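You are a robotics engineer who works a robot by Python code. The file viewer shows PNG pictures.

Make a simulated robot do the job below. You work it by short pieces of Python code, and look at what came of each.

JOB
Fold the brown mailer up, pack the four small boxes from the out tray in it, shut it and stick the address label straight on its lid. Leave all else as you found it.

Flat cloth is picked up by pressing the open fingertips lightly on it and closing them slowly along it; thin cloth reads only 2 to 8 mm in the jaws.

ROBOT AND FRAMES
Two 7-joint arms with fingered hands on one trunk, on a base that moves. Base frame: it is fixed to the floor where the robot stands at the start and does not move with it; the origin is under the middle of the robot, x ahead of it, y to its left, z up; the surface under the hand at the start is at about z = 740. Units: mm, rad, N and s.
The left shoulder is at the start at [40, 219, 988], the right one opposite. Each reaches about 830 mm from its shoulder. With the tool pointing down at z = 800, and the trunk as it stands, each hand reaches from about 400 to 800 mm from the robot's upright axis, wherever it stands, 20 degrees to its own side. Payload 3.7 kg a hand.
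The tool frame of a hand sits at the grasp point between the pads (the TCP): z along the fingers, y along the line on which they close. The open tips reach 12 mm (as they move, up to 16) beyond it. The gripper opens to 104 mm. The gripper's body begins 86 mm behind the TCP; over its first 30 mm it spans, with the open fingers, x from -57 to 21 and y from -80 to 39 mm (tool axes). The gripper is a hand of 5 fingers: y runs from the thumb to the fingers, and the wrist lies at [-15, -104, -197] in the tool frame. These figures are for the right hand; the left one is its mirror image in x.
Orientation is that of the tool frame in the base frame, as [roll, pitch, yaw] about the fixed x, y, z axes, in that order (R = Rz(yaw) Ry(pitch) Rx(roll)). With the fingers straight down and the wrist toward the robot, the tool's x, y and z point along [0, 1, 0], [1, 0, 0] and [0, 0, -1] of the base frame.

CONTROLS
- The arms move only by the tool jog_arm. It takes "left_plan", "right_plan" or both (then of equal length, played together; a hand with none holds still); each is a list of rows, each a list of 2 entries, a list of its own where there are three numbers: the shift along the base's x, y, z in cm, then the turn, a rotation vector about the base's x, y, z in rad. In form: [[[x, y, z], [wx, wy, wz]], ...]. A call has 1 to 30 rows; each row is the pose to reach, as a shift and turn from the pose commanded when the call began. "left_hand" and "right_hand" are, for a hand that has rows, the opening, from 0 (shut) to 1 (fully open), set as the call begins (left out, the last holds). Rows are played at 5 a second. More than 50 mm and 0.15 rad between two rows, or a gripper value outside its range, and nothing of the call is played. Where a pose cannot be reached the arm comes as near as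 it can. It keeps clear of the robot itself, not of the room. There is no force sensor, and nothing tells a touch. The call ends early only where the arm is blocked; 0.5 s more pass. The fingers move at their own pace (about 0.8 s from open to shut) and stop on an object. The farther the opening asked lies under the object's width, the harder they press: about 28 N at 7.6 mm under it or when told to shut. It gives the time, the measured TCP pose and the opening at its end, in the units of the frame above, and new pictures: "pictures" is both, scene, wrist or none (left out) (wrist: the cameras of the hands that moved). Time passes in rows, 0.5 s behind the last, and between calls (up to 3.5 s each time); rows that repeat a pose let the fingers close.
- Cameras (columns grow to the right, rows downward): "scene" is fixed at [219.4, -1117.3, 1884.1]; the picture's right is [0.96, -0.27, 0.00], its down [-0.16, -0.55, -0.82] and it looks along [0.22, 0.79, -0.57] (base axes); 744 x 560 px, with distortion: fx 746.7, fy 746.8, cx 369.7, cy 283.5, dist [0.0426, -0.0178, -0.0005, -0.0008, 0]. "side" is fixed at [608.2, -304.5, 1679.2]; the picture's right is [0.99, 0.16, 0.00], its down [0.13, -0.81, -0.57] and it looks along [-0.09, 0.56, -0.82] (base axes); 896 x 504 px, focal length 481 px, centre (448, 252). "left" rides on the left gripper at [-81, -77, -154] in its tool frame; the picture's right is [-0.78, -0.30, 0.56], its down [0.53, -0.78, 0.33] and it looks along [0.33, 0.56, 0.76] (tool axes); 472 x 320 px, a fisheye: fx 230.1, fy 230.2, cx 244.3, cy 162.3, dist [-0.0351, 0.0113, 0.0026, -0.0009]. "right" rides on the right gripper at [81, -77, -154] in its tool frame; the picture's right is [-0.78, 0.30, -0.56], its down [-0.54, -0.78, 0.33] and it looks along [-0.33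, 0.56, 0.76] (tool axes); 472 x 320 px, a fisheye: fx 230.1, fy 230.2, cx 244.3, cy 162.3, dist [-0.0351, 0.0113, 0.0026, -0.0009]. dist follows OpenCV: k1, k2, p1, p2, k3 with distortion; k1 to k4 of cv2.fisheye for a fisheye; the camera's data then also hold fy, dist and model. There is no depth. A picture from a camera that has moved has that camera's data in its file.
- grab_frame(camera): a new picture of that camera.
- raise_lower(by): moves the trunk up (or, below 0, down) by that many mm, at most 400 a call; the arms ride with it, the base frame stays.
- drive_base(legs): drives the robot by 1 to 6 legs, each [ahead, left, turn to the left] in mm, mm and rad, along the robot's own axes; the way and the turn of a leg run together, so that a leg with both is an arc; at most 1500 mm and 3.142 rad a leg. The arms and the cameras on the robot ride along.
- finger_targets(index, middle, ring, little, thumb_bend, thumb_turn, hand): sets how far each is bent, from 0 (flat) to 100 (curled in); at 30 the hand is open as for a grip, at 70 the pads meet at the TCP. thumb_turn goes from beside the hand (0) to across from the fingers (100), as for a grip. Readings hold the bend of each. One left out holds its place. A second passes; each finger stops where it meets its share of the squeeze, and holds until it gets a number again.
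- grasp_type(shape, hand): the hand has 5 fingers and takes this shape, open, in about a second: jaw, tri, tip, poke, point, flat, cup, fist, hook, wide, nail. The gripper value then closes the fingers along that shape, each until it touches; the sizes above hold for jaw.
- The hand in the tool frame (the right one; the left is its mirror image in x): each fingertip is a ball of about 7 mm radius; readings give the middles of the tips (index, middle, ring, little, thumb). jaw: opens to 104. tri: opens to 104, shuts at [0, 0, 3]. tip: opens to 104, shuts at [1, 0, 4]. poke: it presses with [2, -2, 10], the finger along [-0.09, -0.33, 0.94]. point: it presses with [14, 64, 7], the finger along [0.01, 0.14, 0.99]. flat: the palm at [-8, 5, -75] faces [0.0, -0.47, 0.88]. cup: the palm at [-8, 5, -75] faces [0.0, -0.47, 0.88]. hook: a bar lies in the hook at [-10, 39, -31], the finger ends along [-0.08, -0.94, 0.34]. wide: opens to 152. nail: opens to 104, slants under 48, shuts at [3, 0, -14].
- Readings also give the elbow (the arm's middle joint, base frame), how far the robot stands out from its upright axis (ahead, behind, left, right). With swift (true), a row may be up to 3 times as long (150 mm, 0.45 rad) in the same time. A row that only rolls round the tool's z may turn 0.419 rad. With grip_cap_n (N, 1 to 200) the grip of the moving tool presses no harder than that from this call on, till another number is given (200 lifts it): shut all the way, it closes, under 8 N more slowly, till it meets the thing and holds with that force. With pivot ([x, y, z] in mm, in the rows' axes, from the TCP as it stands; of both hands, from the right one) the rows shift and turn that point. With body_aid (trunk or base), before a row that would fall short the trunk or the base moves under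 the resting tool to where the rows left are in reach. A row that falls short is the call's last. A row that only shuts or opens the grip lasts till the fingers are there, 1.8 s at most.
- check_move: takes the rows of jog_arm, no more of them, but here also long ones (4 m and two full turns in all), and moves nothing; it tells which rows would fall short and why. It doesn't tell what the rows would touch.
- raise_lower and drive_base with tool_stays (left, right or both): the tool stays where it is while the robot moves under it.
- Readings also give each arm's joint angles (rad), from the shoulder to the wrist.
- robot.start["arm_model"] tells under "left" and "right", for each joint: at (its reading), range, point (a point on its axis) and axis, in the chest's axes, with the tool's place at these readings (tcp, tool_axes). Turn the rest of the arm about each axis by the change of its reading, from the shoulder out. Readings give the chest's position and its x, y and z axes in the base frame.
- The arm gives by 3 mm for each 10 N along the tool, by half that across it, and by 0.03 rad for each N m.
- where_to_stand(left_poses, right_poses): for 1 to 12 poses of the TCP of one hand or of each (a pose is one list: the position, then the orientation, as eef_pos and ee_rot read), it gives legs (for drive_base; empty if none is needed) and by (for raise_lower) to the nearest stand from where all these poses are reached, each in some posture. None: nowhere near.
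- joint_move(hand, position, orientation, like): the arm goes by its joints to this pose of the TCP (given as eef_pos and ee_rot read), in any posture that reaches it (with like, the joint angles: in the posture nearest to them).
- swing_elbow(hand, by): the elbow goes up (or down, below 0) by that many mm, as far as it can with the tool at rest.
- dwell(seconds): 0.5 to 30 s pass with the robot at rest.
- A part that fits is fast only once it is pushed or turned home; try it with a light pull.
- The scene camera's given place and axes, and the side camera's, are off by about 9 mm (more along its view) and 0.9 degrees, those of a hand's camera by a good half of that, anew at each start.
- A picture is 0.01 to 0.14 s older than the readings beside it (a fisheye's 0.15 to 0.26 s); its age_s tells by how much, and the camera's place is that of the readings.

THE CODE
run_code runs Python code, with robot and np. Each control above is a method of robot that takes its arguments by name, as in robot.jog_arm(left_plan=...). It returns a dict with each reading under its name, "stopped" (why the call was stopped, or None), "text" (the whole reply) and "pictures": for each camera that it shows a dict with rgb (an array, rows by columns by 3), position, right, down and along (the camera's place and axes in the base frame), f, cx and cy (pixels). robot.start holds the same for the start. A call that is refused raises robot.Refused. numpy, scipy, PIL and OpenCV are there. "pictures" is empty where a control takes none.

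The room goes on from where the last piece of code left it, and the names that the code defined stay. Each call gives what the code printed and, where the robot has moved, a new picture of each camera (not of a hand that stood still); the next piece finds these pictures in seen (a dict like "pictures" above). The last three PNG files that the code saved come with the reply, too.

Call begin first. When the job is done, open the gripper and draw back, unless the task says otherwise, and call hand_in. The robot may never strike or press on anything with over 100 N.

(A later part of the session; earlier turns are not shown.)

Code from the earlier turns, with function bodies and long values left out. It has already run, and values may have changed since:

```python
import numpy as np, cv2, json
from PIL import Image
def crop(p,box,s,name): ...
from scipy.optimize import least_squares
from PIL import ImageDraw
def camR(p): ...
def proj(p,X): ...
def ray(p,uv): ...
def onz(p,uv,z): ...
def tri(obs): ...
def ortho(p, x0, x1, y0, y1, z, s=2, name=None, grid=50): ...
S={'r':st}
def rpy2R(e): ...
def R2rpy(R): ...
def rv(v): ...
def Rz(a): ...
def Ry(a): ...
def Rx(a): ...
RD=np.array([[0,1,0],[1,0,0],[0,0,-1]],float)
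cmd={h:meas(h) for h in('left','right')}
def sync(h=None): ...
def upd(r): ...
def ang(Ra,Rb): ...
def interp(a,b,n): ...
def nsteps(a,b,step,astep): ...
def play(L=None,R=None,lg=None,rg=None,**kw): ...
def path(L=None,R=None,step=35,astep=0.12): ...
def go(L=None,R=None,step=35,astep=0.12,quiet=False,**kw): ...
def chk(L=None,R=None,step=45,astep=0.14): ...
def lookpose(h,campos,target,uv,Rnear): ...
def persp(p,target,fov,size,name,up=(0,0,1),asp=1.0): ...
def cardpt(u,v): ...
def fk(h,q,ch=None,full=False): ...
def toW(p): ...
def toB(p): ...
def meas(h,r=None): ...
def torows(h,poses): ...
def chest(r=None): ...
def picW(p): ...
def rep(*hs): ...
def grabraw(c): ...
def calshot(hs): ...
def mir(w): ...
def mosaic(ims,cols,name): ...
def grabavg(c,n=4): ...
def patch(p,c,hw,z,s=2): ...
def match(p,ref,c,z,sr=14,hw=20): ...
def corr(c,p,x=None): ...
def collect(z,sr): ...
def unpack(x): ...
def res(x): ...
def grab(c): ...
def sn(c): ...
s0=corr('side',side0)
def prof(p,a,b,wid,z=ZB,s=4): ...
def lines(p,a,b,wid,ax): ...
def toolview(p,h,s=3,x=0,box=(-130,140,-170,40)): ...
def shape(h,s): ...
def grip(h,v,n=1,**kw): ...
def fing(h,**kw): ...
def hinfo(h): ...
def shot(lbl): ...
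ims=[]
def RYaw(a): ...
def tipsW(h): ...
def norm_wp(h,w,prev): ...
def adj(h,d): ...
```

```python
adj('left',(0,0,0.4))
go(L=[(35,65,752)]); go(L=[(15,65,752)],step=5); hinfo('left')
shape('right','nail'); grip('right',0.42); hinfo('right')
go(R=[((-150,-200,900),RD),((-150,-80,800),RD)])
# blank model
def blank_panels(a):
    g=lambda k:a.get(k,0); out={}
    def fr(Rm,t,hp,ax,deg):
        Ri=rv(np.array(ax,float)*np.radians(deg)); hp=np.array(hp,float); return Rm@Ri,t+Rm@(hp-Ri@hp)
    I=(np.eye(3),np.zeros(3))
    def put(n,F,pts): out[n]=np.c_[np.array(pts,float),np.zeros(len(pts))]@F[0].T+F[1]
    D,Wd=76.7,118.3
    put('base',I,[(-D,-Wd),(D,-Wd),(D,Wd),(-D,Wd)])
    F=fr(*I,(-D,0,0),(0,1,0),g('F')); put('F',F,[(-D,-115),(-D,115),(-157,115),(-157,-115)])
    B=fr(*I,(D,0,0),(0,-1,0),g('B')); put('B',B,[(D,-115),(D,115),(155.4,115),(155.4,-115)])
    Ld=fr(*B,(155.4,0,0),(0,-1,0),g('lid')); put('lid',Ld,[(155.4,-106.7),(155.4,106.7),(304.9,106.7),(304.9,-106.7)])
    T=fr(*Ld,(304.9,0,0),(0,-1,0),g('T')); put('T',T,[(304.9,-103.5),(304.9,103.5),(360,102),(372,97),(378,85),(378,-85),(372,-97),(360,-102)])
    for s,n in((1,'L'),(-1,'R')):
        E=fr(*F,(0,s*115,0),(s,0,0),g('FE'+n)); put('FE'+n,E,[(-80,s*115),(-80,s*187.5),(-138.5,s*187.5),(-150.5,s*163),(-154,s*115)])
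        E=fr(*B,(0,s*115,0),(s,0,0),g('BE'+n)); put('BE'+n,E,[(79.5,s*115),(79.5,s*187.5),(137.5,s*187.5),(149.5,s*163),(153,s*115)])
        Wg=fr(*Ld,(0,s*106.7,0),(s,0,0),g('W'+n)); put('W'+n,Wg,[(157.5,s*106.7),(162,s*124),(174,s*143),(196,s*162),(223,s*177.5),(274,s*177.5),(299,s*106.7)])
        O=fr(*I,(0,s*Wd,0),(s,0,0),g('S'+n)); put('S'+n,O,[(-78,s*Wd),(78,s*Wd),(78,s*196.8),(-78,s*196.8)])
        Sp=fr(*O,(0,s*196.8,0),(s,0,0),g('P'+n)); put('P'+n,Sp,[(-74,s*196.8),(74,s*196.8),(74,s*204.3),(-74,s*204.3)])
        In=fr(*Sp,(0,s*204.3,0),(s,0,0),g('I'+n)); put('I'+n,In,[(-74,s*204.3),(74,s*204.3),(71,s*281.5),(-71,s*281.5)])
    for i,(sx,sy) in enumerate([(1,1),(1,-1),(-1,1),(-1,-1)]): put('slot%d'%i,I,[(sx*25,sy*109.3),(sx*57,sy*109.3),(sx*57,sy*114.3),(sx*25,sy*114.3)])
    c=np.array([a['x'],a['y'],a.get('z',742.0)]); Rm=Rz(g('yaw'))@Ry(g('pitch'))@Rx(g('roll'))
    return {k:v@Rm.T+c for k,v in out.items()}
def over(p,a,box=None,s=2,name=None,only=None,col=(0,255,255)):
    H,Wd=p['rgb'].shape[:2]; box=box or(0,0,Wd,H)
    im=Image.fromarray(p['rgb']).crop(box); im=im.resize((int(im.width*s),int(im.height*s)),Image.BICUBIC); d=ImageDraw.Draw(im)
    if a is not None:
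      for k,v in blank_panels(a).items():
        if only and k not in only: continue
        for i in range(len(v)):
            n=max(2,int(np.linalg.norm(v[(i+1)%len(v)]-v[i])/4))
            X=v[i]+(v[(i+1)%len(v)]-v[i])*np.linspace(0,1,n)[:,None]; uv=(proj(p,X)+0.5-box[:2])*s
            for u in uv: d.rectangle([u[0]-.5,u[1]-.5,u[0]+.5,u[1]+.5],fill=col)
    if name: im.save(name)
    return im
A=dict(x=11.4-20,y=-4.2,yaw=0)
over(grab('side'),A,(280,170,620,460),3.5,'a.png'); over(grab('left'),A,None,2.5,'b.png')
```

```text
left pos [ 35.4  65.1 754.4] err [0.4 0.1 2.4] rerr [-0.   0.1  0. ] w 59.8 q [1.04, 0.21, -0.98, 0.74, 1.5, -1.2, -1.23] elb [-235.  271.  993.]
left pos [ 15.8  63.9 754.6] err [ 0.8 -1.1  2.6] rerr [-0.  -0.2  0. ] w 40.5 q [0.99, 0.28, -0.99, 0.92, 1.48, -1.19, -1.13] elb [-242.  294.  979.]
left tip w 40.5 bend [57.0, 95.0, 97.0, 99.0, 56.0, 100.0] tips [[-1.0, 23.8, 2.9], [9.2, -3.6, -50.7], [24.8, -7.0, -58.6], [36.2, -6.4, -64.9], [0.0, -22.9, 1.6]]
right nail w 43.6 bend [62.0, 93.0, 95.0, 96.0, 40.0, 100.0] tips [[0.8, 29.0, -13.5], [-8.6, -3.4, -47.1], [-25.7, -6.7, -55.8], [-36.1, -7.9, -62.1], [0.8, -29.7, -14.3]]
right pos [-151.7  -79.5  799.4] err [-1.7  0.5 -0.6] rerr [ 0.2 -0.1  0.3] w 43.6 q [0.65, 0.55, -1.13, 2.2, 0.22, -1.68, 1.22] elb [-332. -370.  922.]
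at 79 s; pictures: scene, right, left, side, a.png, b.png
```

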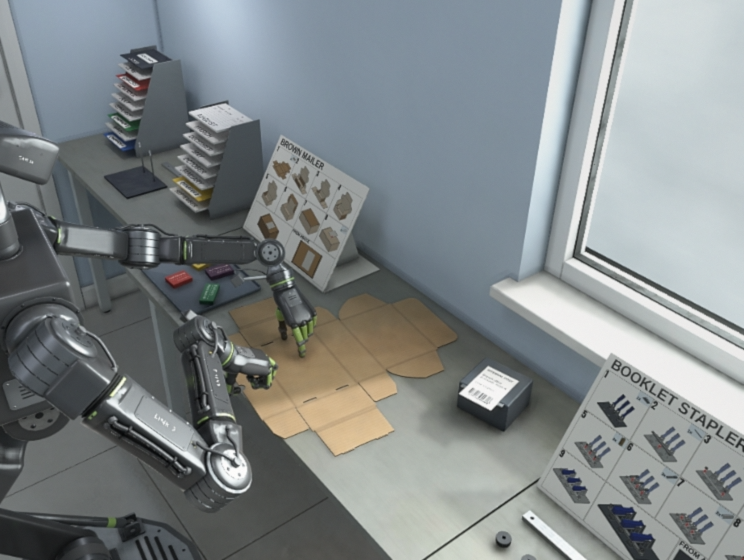

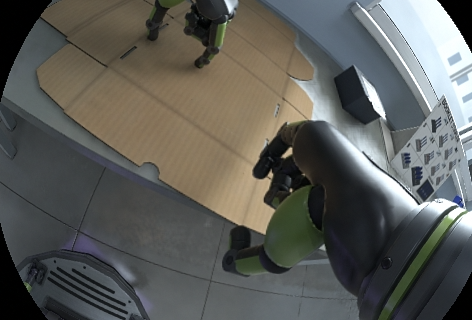

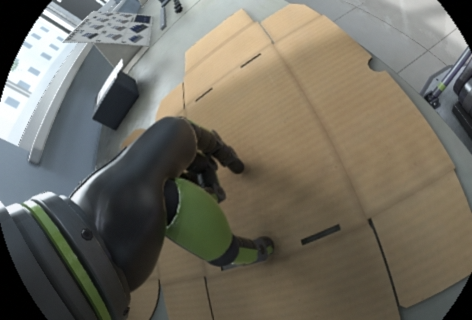

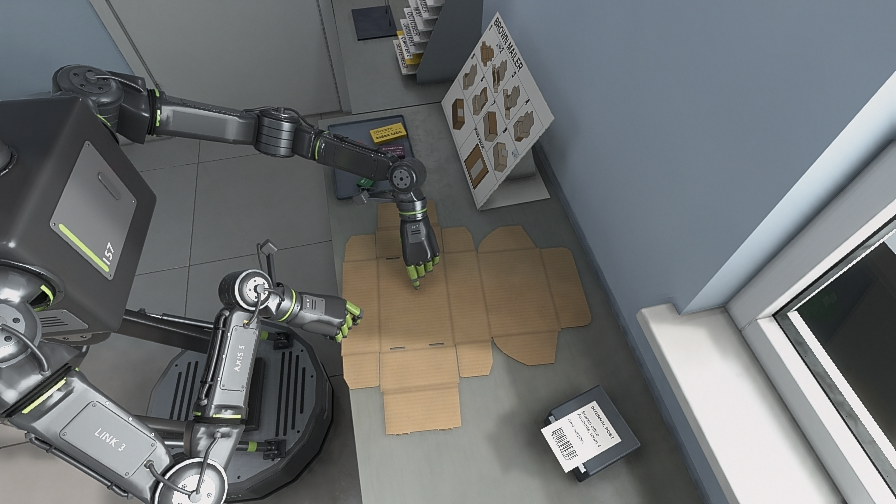

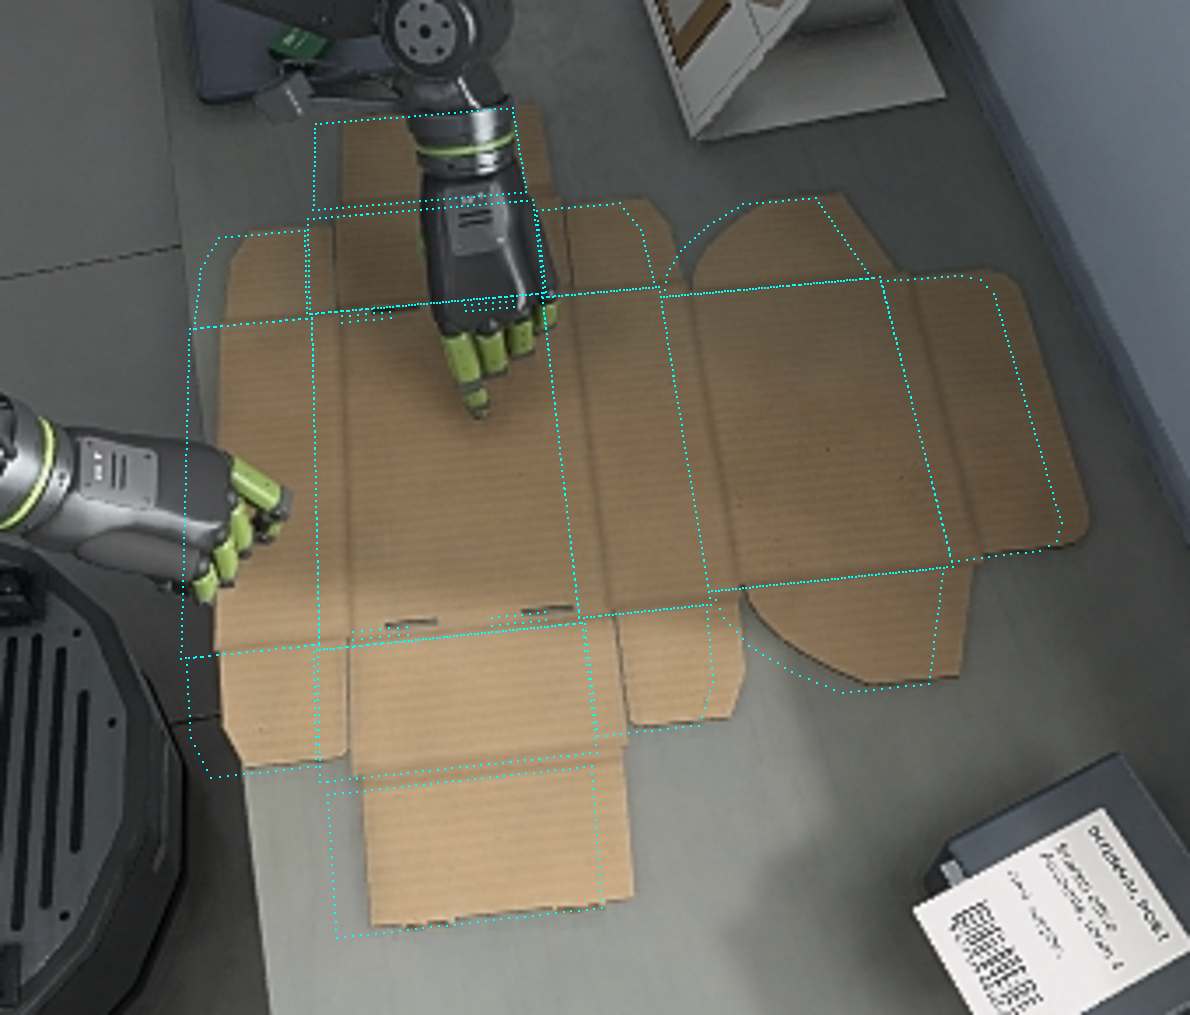

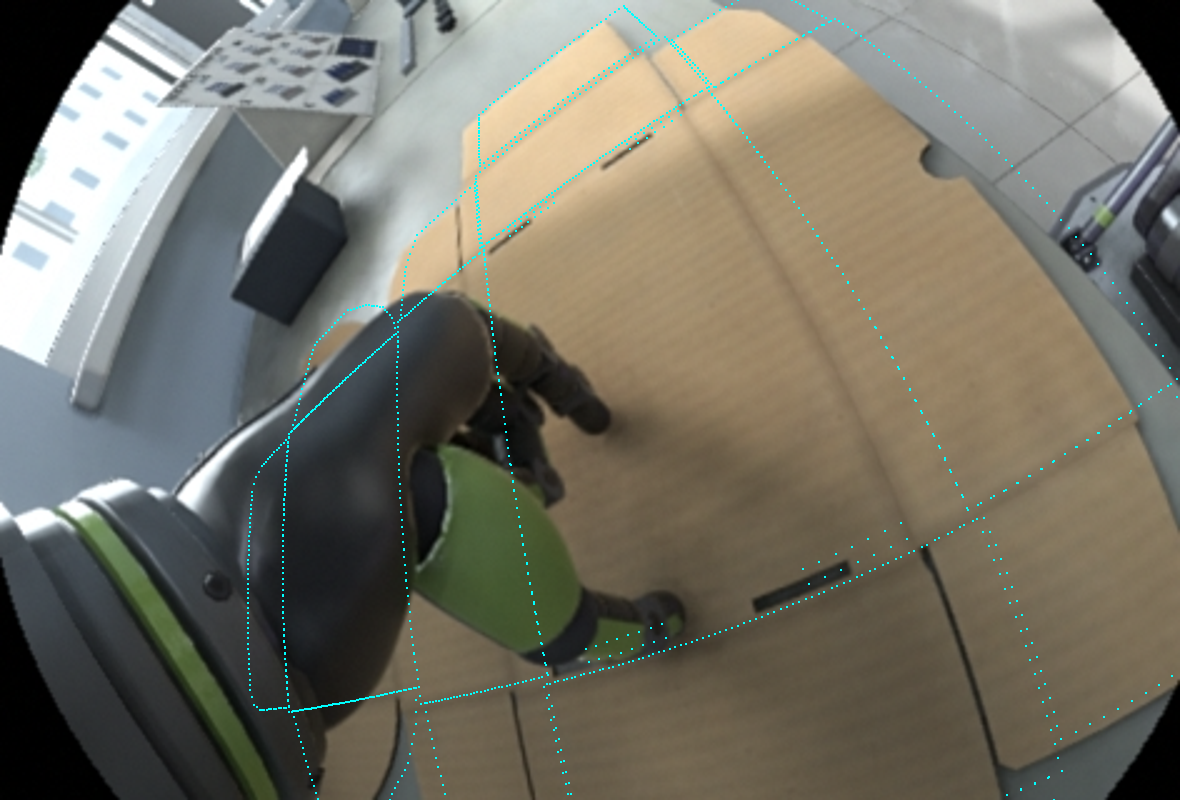

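```python
for i in range(3):
    upd(robot.dwell(seconds=0.5)); hinfo('left'); rep('left')
print(S['r']['text'])
```

```text
left tip w 62.7 bend [45.0, 93.0, 95.0, 96.0, 45.0, 100.0] tips [[0.7, 37.7, 4.3], [8.5, -3.9, -47.3], [24.6, -7.3, -55.9], [37.3, -9.6, -61.9], [0.0, -39.0, 2.8]]
left pos [ 15.6  65.9 755. ] err [0.6 0.9 3. ] rerr [-0.3 -0.1  0.1] w 62.7 q [0.99, 0.29, -0.99, 0.93, 1.48, -1.19, -1.12] elb [-250.  296.  980.]
left tip w 62.6 bend [46.0, 93.0, 95.0, 96.0, 45.0, 100.0] tips [[0.7, 37.7, 4.3], [8.5, -3.9, -47.3], [24.6, -7.3, -55.9], [37.3, -9.6, -61.9], [0.0, -39.0, 2.8]]
left pos [ 15.7  65.8 755. ] err [0.7 0.8 3. ] rerr [-0.2 -0.1  0.1] w 62.6 q [0.99, 0.29, -0.99, 0.93, 1.48, -1.19, -1.12] elb [-250.  296.  980.]
left tip w 62.5 bend [46.0, 93.0, 95.0, 96.0, 45.0, 100.0] tips [[0.7, 37.7, 4.3], [8.5, -3.9, -47.3], [24.6, -7.3, -55.9], [37.3, -9.6, -61.9], [0.0, -39.0, 2.8]]
left pos [ 15.4  65.8 755. ] err [0.4 0.8 3. ] rerr [-0.2 -0.1  0.1] w 62.5 q [0.99, 0.29, -0.99, 0.93, 1.48, -1.19, -1.12] elb [-250.  296.  980.]
time_s: 80.1
left_eef_pos: [437.3, 257.5, 755.0]
left_ee_rot: [3.138, -0.002, 0.359]
left_grip_width: 62.5
left_shape: tip
left_bend: [46.0, 93.0, 95.0, 96.0, 45.0, 100.0]
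left_fingertips: [[0.7, 37.7, 4.3], [8.5, -3.9, -47.3], [24.6, -7.3, -55.9], [37.3, -9.6, -61.9], [0.0, -39.0, 2.8]]
left_joint angles: [0.99, 0.288, -0.986, 0.932, 1.478, -1.192, -1.124]
left_elbow: [120.0, 408.7, 980.0]
right_eef_pos: [315.4, 71.3, 798.6]
right_ee_rot: [3.139, -0.003, 1.846]
right_grip_width: 43.6
right_shape: nail
right_bend: [62.0, 93.0, 95.0, 96.0, 40.0, 100.0]
right_fingertips: [[0.8, 29.0, -13.5], [-8.6, -3.4, -47.1], [-25.7, -6.7, -55.8], [-36.1, -7.9, -62.1], [0.8, -29.7, -14.3]]
right_joint angles: [0.648, 0.557, -1.133, 2.199, 0.225, -1.681, 1.222]
right_elbow: [217.1, -256.7, 922.7]
trunk travel left (down, up): [-378.0, 93.0]
robot x, y, heading: [-85.6, 42.5, 0.274]
stands out: [628.0, 358.0, 372.0, 443.0]
chest position: [-87.7, 43.8, 1139.3]
chest axes: [[0.9622, 0.2725, -0.0018], [-0.2725, 0.9622, 0.0003], [0.0018, 0.0002, 1.0]]
at 80 s; pictures: scene, side
```

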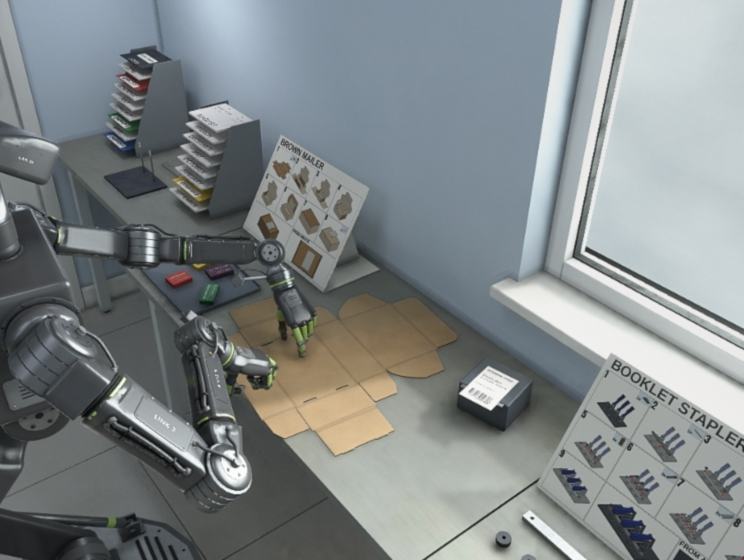

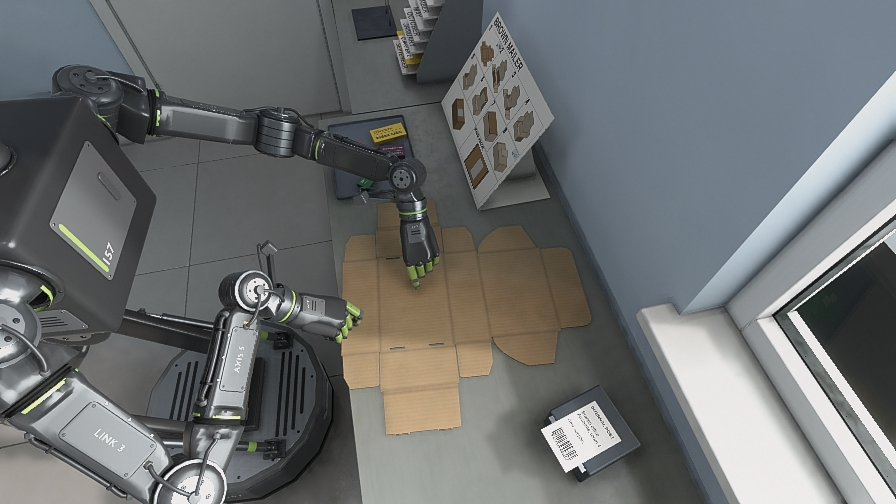

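```python
def inpoly(P2,poly):
    ins=np.zeros(len(P2),bool); n=len(poly)
    for i in range(n):
        a,b=poly[i],poly[(i+1)%n]
        c=((a[1]>P2[:,1])!=(b[1]>P2[:,1]))&(P2[:,0]<(b[0]-a[0])*(P2[:,1]-a[1])/(b[1]-a[1]+1e-12)+a[0]); ins^=c
    return ins
def visible(p,X,pan,own):
    vis=np.ones(len(X),bool); o=p['position']; D=X-o; L=np.linalg.norm(D,axis=1)
    for k,v in pan.items():
        if k.startswith('slot'): continue
        e1=v[1]-v[0]; e1/=np.linalg.norm(e1); n=np.cross(e1,v[2]-v[0]); n/=np.linalg.norm(n); e2=np.cross(n,e1)
        t=((v[0]-o)@n)/(D@n+1e-12); Q=o+D*t[:,None]-v[0]
        hit=(t>0)&((1-t)*L>4)&inpoly(np.c_[Q@e1,Q@e2],np.c_[(v-v[0])@e1,(v-v[0])@e2])
        vis&=~(hit&(own!=k))
    return vis
def samples(a,only=None,sp=6):
    pan=blank_panels(a); out=[]
    for k,v in pan.items():
        if only and not any(k==o or(o=='slot' and k.startswith('slot')) for o in only): continue
        for i in range(len(v)):
            L=np.linalg.norm(v[(i+1)%len(v)]-v[i]); n=int(L/sp)
            for t in(np.arange(n)+0.5)/max(n,1): out.append((k,i,t))
    return out
def spts(pan,sm,dt=0): return np.array([pan[k][i]+(pan[k][(i+1)%len(pan[k])]-pan[k][i])*(t+dt) for k,i,t in sm])
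def featimg(p):
    f=cv2.GaussianBlur(p['rgb'].astype(np.float32),(0,0),0.7); s=f.sum(2)+30
    return np.dstack([np.log(s)*0.5,(f[...,0]-f[...,2])/s*5])
def fit(a,pics,free,only=None,rng=(6,4,2.5,2),verbose=True):
    a=dict(a); sm=samples(a,only); own=np.array([s[0] for s in sm]); FI=[featimg(p) for p in pics]
    for k in free: a.setdefault(k,742. if k=='z' else 0)
    for r_ in rng:
        pan=blank_panels(a); X=spts(pan,sm); X2=spts(pan,sm,0.01); data=[]
        for p,F_ in zip(pics,FI):
            uv=proj(p,X); tg=proj(p,X2)-uv; tg/=np.linalg.norm(tg,axis=1)[:,None]+1e-9; nr=np.c_[-tg[:,1],tg[:,0]]
            H,Wd=F_.shape[:2]; ok=visible(p,X,pan,own)&(uv[:,0]>4)&(uv[:,0]<Wd-4)&(uv[:,1]>4)&(uv[:,1]<H-4)&((X-p['position'])@p['along']>10)
            ts=np.arange(-r_-.5,r_+.51,0.25); acc=0
            for w in(-1.5,0,1.5):
                Q=(uv[:,None]+nr[:,None]*ts[None,:,None]+tg[:,None]*w).astype(np.float32); acc=acc+cv2.remap(F_,Q[...,0],Q[...,1],cv2.INTER_LINEAR)/3
            G=np.linalg.norm(acc[:,4:]-acc[:,:-4],axis=2); j=G.argmax(1); gm=G.max(1); off=ts[2:-2][j]
            ok&=(gm>0.035)&(j>0)&(j<G.shape[1]-1)&(acc[...,1].max(1)>0.35)
            data.append((p,ok,uv+nr*off[:,None],nr,np.sqrt(np.minimum(gm/0.12,1))))
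        x0=np.array([a[k] for k in free],float)
        def f(x):
            b=dict(a); b.update(zip(free,x)); Xs=spts(blank_panels(b),sm)
            return np.concatenate([(((proj(p,Xs[ok])-t[ok])*n[ok]).sum(1)*w[ok]) for p,ok,t,n,w in data]+[(x-x0)*0.05])
        s=least_squares(f,x0,loss='cauchy',f_scale=max(0.5,r_/5)); a.update(zip(free,s.x))
    if verbose: print({k:round(float(a[k]),1) for k in free},'n',[int(d[1].sum()) for d in data],'med',round(float(np.median(np.abs(s.fun))),2))
    return a
print(fit(dict(x=11.4,y=-4.2),[s0],['x','y','yaw']))
A=fit(dict(x=9,y=-2),[grab('side'),grab('left'),grab('right')],['x','y','yaw'])
over(grab('side'),A,(280,170,620,460),3.5,'a.png'); over(grab('right'),A,None,2.5,'b.png')
```

```text
{'x': 11.2, 'y': -4.8, 'yaw': 0.0} n [594] med 0.49
{'x': np.float64(11.20099279402571), 'y': np.float64(-4.826487208331288), 'yaw': np.float64(0.024704062065570177)}
{'x': 9.9, 'y': -1.2, 'yaw': -0.1} n [566, 320, 325] med 0.49
at 80 s; pictures: a.png, b.png
```

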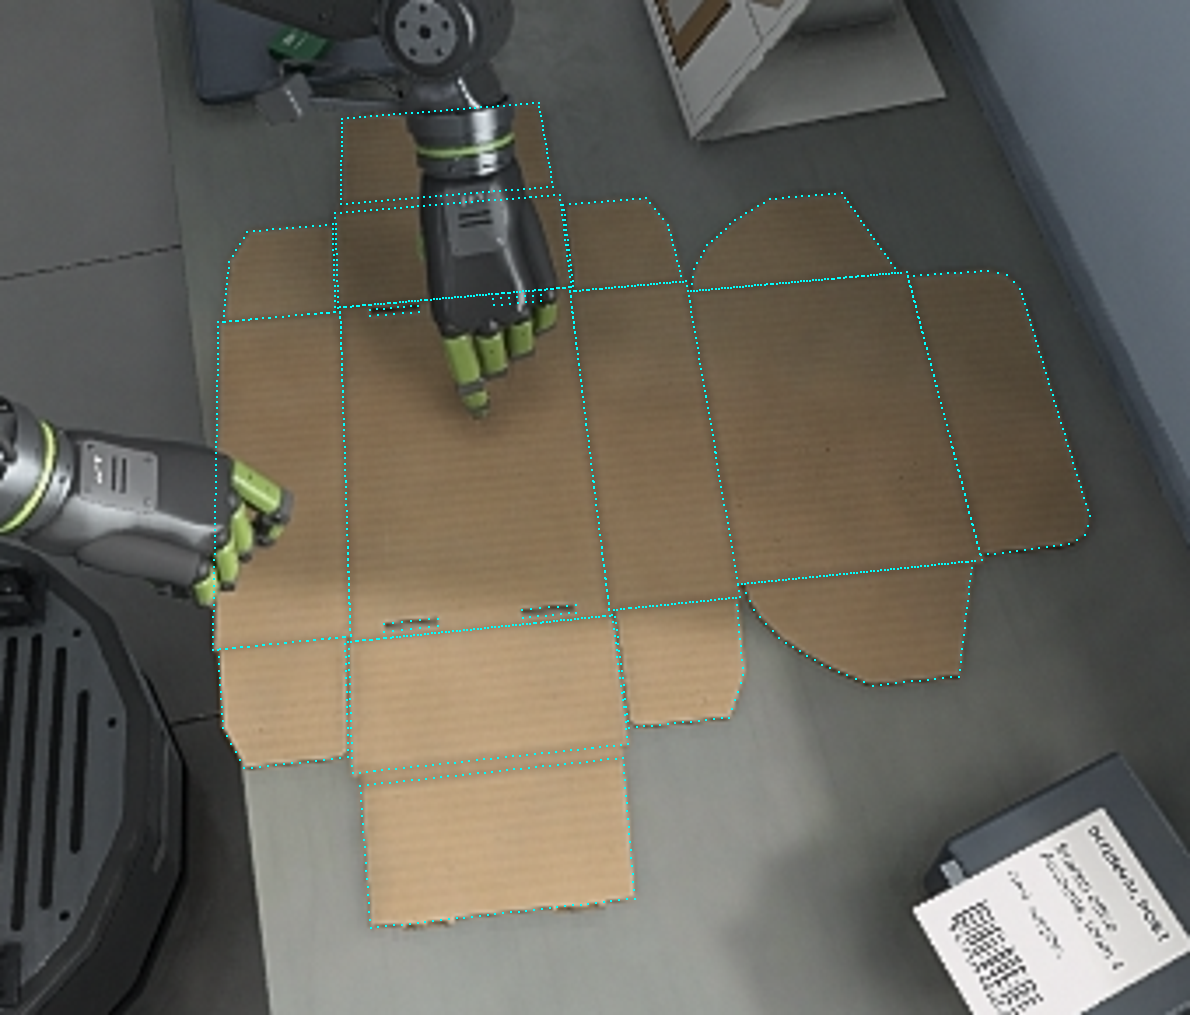

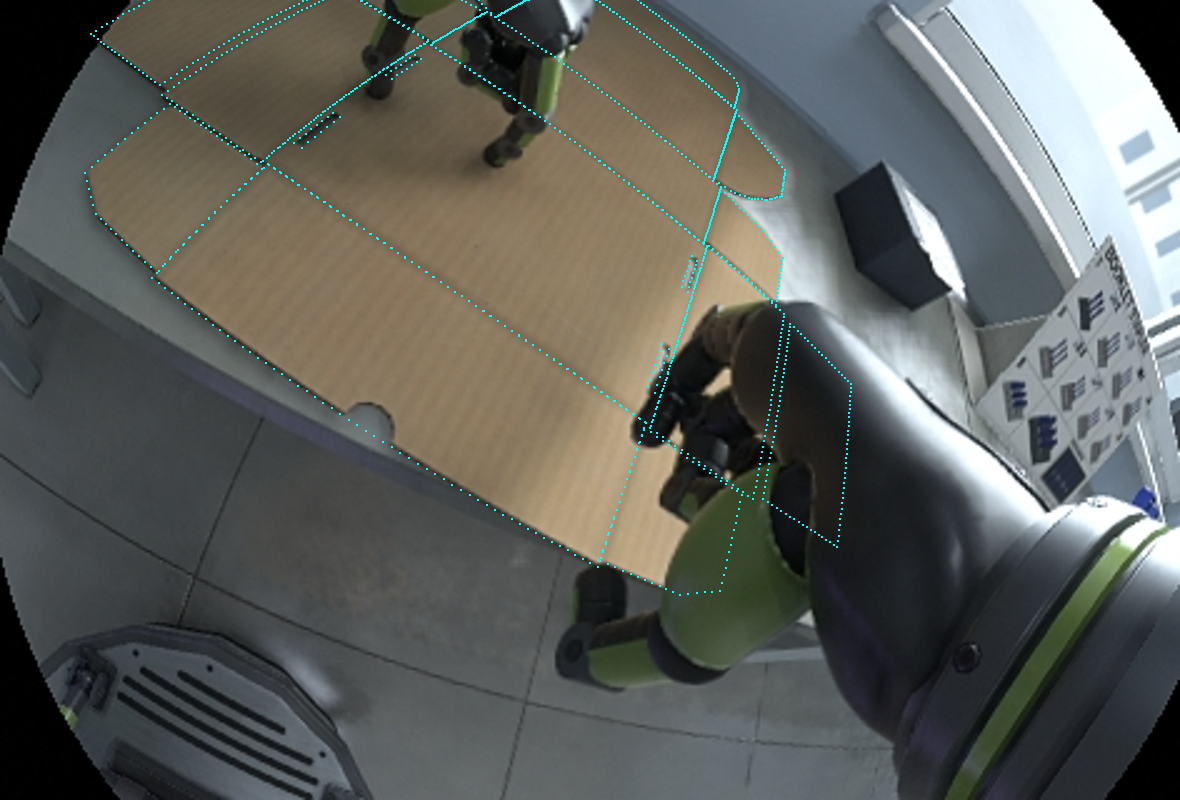

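```python
def tcp_for(tipW,tipT,Rm): return np.array(tipW,float)-Rm@np.array(tipT,float)
go(L=[(15,65,800)],R=[(-170,-110,830)],quiet=True)
shape('left','flat'); hinfo('left')
Rm=RYaw(-85); tt=np.array(S['r']['left_fingertips'][1])
go(L=[(tcp_for((45,30,775),tt,Rm),Rm)])
for z in(753,750,747,744,741):
    go(L=[tcp_for((45,30,z),tt,Rm)],quiet=True); print(z,meas('left')[0]-cmd['left'][0],S['r']['left_fingertips'][:3],tipsW('left')[:3,2])
go(L=[cmd['left'][0]+[-20,0,0]],step=4); hinfo('left')
A=fit(dict(A,x=A['x']-18),[grab('side')],['x','y','yaw'],rng=(8,5,3,2))
over(grab('side'),A,(280,170,620,460),3,'a.png')
```

```text
left flat w 96.3 bend [4.0, 5.0, 6.0, 17.0, 34.0, 20.0] tips [[-10.9, 92.7, -20.9], [11.5, 98.8, -12.7], [34.5, 91.1, -16.8], [55.3, 65.4, -26.9], [-44.9, 53.5, -46.2]]
left pos [ 24.5 126.9 762.7] err [-0.4 -0.6  0.4] rerr [0. 0. 0.] w 0.1 q [1.01, 0.38, -0.96, 0.9, 1.54, -1.26, -1.23] elb [-250.  321.  987.]
753 [-0.5 -0.8  0.2] [[-11.9, 97.3, -25.3], [10.3, 105.3, -18.8], [33.2, 97.4, -24.2]] [765.7 759.2 764.6]
750 [ 0.5 -0.8  0.4] [[-11.9, 97.3, -25.3], [10.3, 105.3, -18.8], [33.2, 97.4, -24.2]] [762.9 756.4 761.8]
747 [ 0.1 -0.8 -0.9] [[-11.9, 97.3, -25.3], [10.3, 105.3, -18.8], [33.2, 97.4, -24.2]] [758.6 752.1 757.5]
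744 [-0.9  0.4 -0.5] [[-11.9, 97.3, -25.3], [10.3, 105.3, -18.8], [33.2, 97.4, -24.2]] [756.  749.5 755. ]
741 [-0.1 -0.6  0.3] [[-11.9, 97.3, -25.3], [10.6, 105.6, -20.2], [33.2, 97.4, -24.2]] [754.1 749.1 753.1]
left pos [  6.  127.  729.1] err [ 1.  -0.4  0.8] rerr [-0.4 -0.3  0.2] w 0.1 q [0.93, 0.4, -0.95, 0.94, 1.52, -1.2, -1.24] elb [-267.  326.  972.]
left flat w 0.1 bend [0.0, 0.0, 0.0, 0.0, 70.0, 0.0] tips [[-11.9, 97.3, -25.3], [11.5, 104.5, -18.1], [33.2, 97.4, -24.2], [55.0, 75.1, -37.0], [-40.7, 56.1, -46.7]]
{'x': 9.8, 'y': -1.7, 'yaw': -0.2} n [564] med 0.48
at 88 s; pictures: scene, right, left, side, a.png
```

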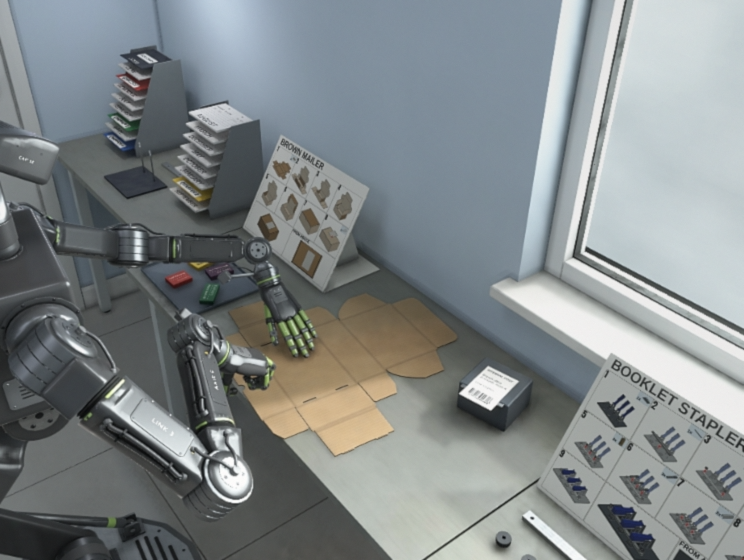

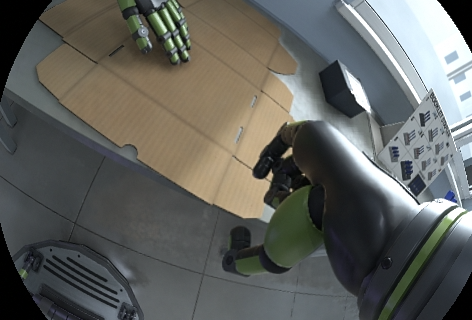

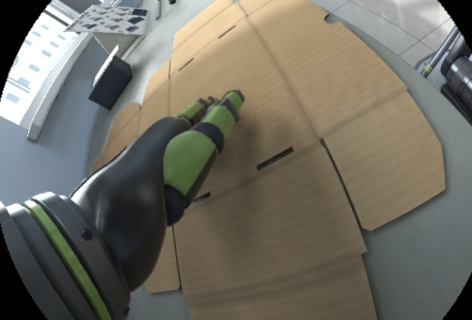

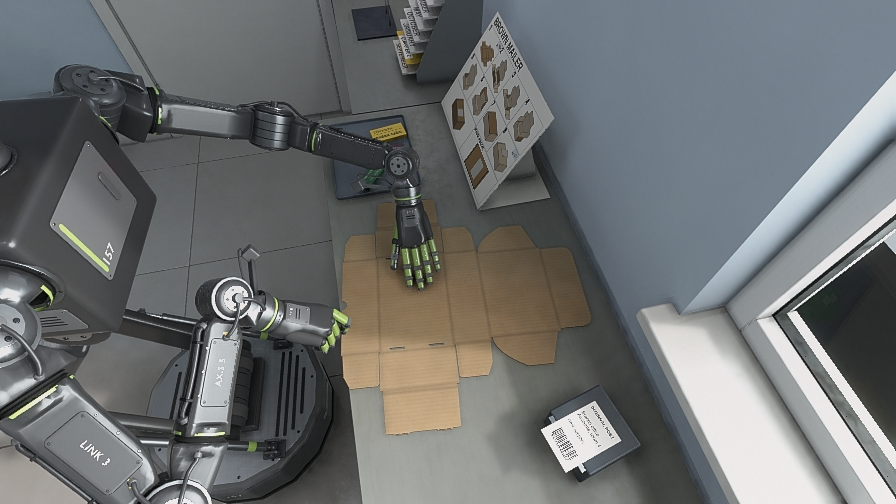

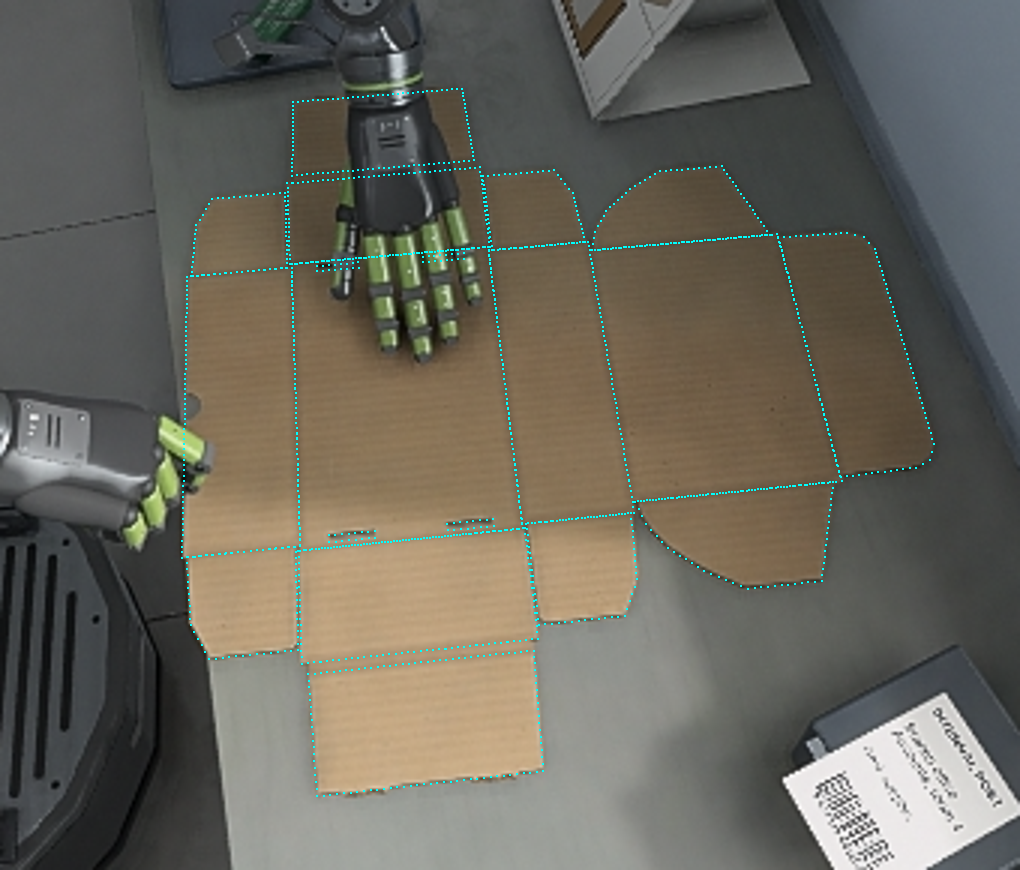

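```python
p0=cmd['left'][0].copy()
for dz in(3,6,9):
    go(L=[p0-[0,0,dz]],quiet=True); print(dz,meas('left')[0]-cmd['left'][0],S['r']['left_fingertips'][:3],tipsW('left')[:3,2])
go(L=[cmd['left'][0]+[-20,0,0]],step=4); hinfo('left')
A=fit(dict(A,x=A['x']-15),[grab('side')],['x','y','yaw'],rng=(8,5,3,2))
over(grab('side'),A,(280,170,620,460),3,'a.png')
```

```text
3 [ 0.6 -0.1  1.8] [[-11.9, 97.3, -25.3], [10.8, 105.9, -19.0], [33.2, 97.4, -24.2]] [753.7 747.6 752.7]
6 [-0.3 -0.4  1.3] [[-11.9, 97.3, -25.3], [9.5, 106.7, -23.9], [33.0, 98.1, -24.2]] [750.  748.7 749. ]
9 [ 1.  -0.5  3.2] [[-11.6, 96.0, -23.7], [9.6, 109.2, -23.0], [32.2, 97.8, -24.3]] [748.2 747.9 749.1]
left pos [-11.5 125.5 724.5] err [ 3.6 -1.9  5.2] rerr [-1.8 -0.6  0.8] w 0.1 q [0.87, 0.46, -0.96, 1.06, 1.54, -1.15, -1.2] elb [-283.  346.  961.]
left flat w 0.1 bend [0.0, 0.0, 0.0, 0.0, 70.0, 0.0] tips [[-12.6, 96.5, -24.1], [11.7, 105.7, -19.2], [32.4, 97.7, -24.3], [55.0, 75.1, -37.0], [-40.7, 56.1, -46.7]]
{'x': 6.5, 'y': -0.9, 'yaw': -0.2} n [553] med 0.48
at 91 s; pictures: scene, left, side, a.png
```

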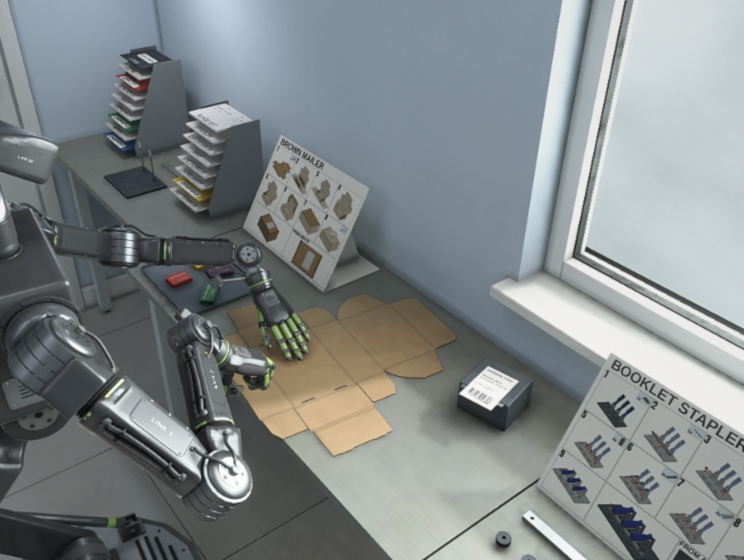

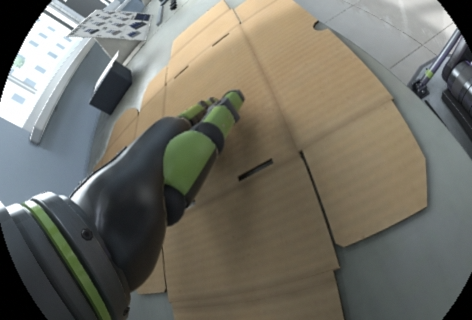

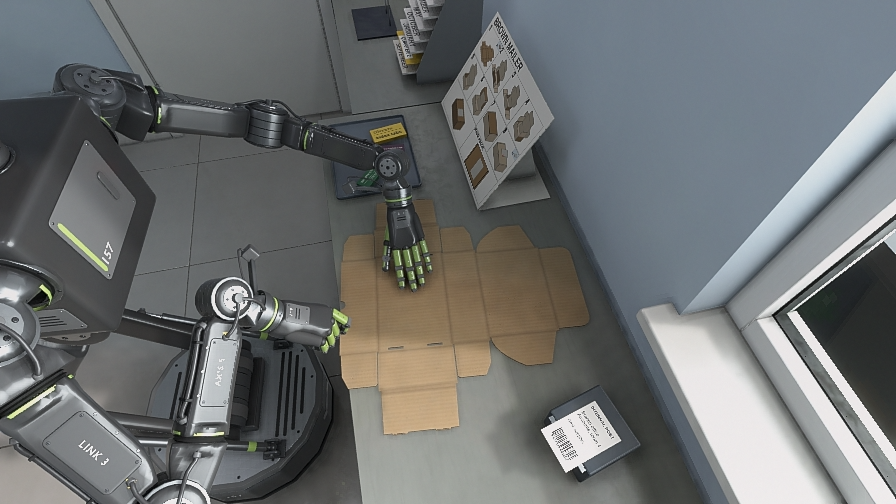

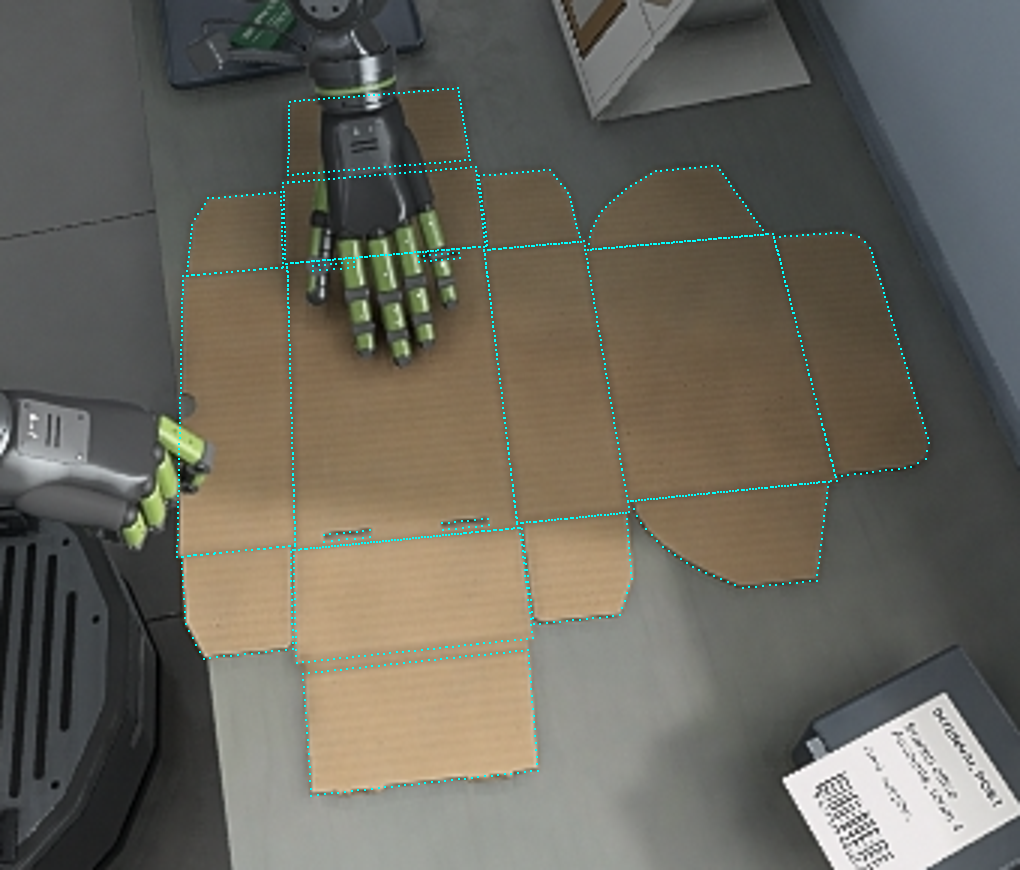

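```python
FL=np.array([10.8,105.5,-19.])
Rm=RYaw(-88)
go(L=[cmd['left'][0]+[3,0,30],(tcp_for((62,25,775),FL,Rm),Rm)],quiet=True); go(L=[tcp_for((62,25,741),FL,Rm)],step=10)
o=ortho(s0,-190,-100,-200,60,740,5,'c.png',grid=10)
TH=np.array([0.8,-29.7,-14.3]); Rr=Rz(10)@Ry(-25)@RD
wp=[(tcp_for((-175,-108,800),TH,Rr),Rr),tcp_for((-175,-108,728),TH,Rr),tcp_for((-156,-108,728),TH,Rr)]
r=chk(R=wp)
```

```text
left pos [ 47.5 130.9 723.4] err [-0.   0.8  1.4] rerr [-0.7  0.1  0.2] w 0.1 q [1.12, 0.13, -0.91, 0.28, 1.57, -1.27, -1.65] elb [-220.  249. 1014.]
every row is in reach
right fingertips at the last pose, as now bent (base frame): [[365.0, 68.0, 753.0], [330.0, 39.0, 769.0], [332.0, 22.0, 775.0], [333.0, 11.0, 780.0], [317.0, 44.0, 729.0]]
at 94 s; pictures: scene, left, side, c.png
```

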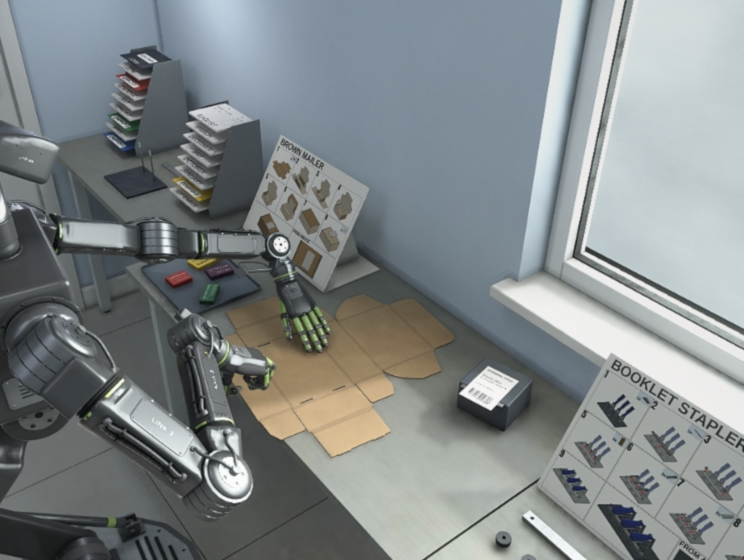

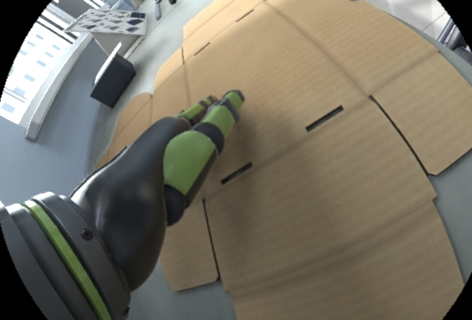

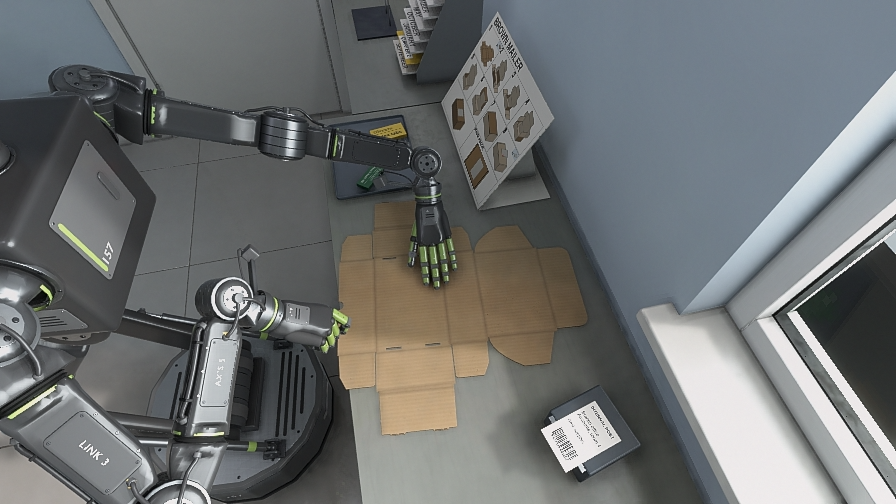

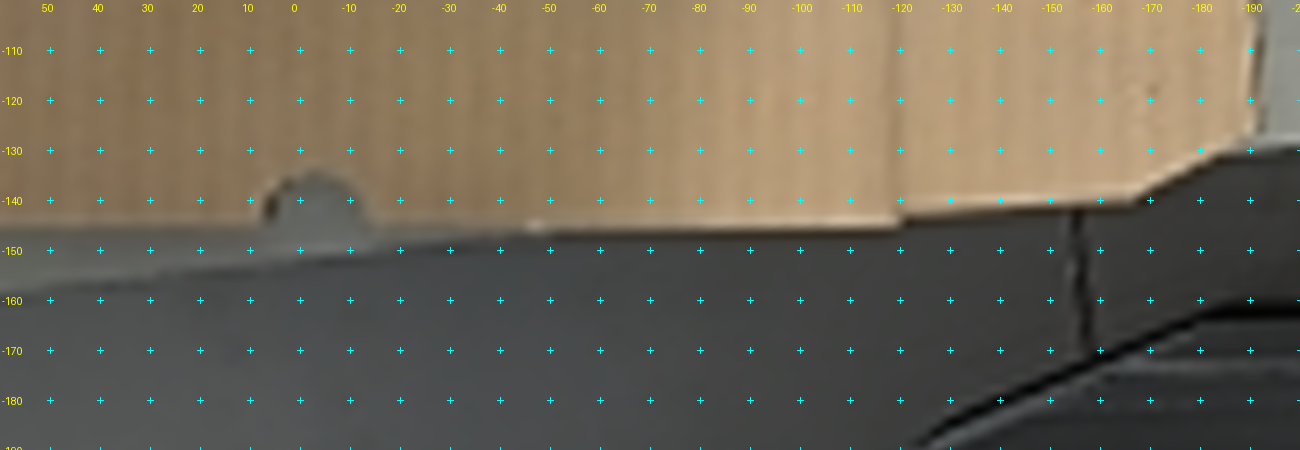

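```python
A=fit(A,[grab('side'),grab('left')],['x','y','yaw'])
go(L=[cmd['left'][0]-[0,0,1.5]])
go(R=wp[:1]); go(R=[tcp_for((-178,-108,728),TH,Rr)],step=20); hinfo('right'); print(tipsW('right'))
over(grab('right'),A,None,2.5,'a.png')
```

```text
{'x': 2.3, 'y': -0.0, 'yaw': -0.2} n [542, 307] med 0.51
left pos [ 50.1 128.8 724.3] err [ 2.6 -1.3  3.8] rerr [-1.5 -0.3  0.1] w 0.1 q [1.14, 0.1, -0.9, 0.2, 1.59, -1.28, -1.7] elb [-217.  240. 1018.]
right pos [-143.2 -103.2  799.9] err [-0.8 -0.1  0.3] rerr [0.1 0.1 0.2] w 43.6 q [0.47, 0.8, -1.25, 2.29, -0.35, -1.25, 1.32] elb [-397. -429.  931.]
right pos [-146.4 -103.7  727. ] err [-1.  -0.7 -0.6] rerr [0.1 0.2 0.1] w 43.6 q [0.37, 0.76, -1.3, 2.09, -0.53, -1.1, 1.45] elb [-415. -423.  915.]
right nail w 43.6 bend [62.0, 93.0, 95.0, 96.0, 40.0, 100.0] tips [[0.8, 29.0, -13.5], [-8.6, -3.4, -47.1], [-25.7, -6.7, -55.8], [-36.1, -7.9, -62.1], [0.8, -29.7, -14.3]]
[[-126.3  -99.4  751.4]
 [-167.5 -116.3  768.3]
 [-171.  -134.3  774.8]
 [-172.9 -145.2  780. ]
 [-179.  -108.7  727.5]]
at 97 s; pictures: scene, right, side, a.png
```

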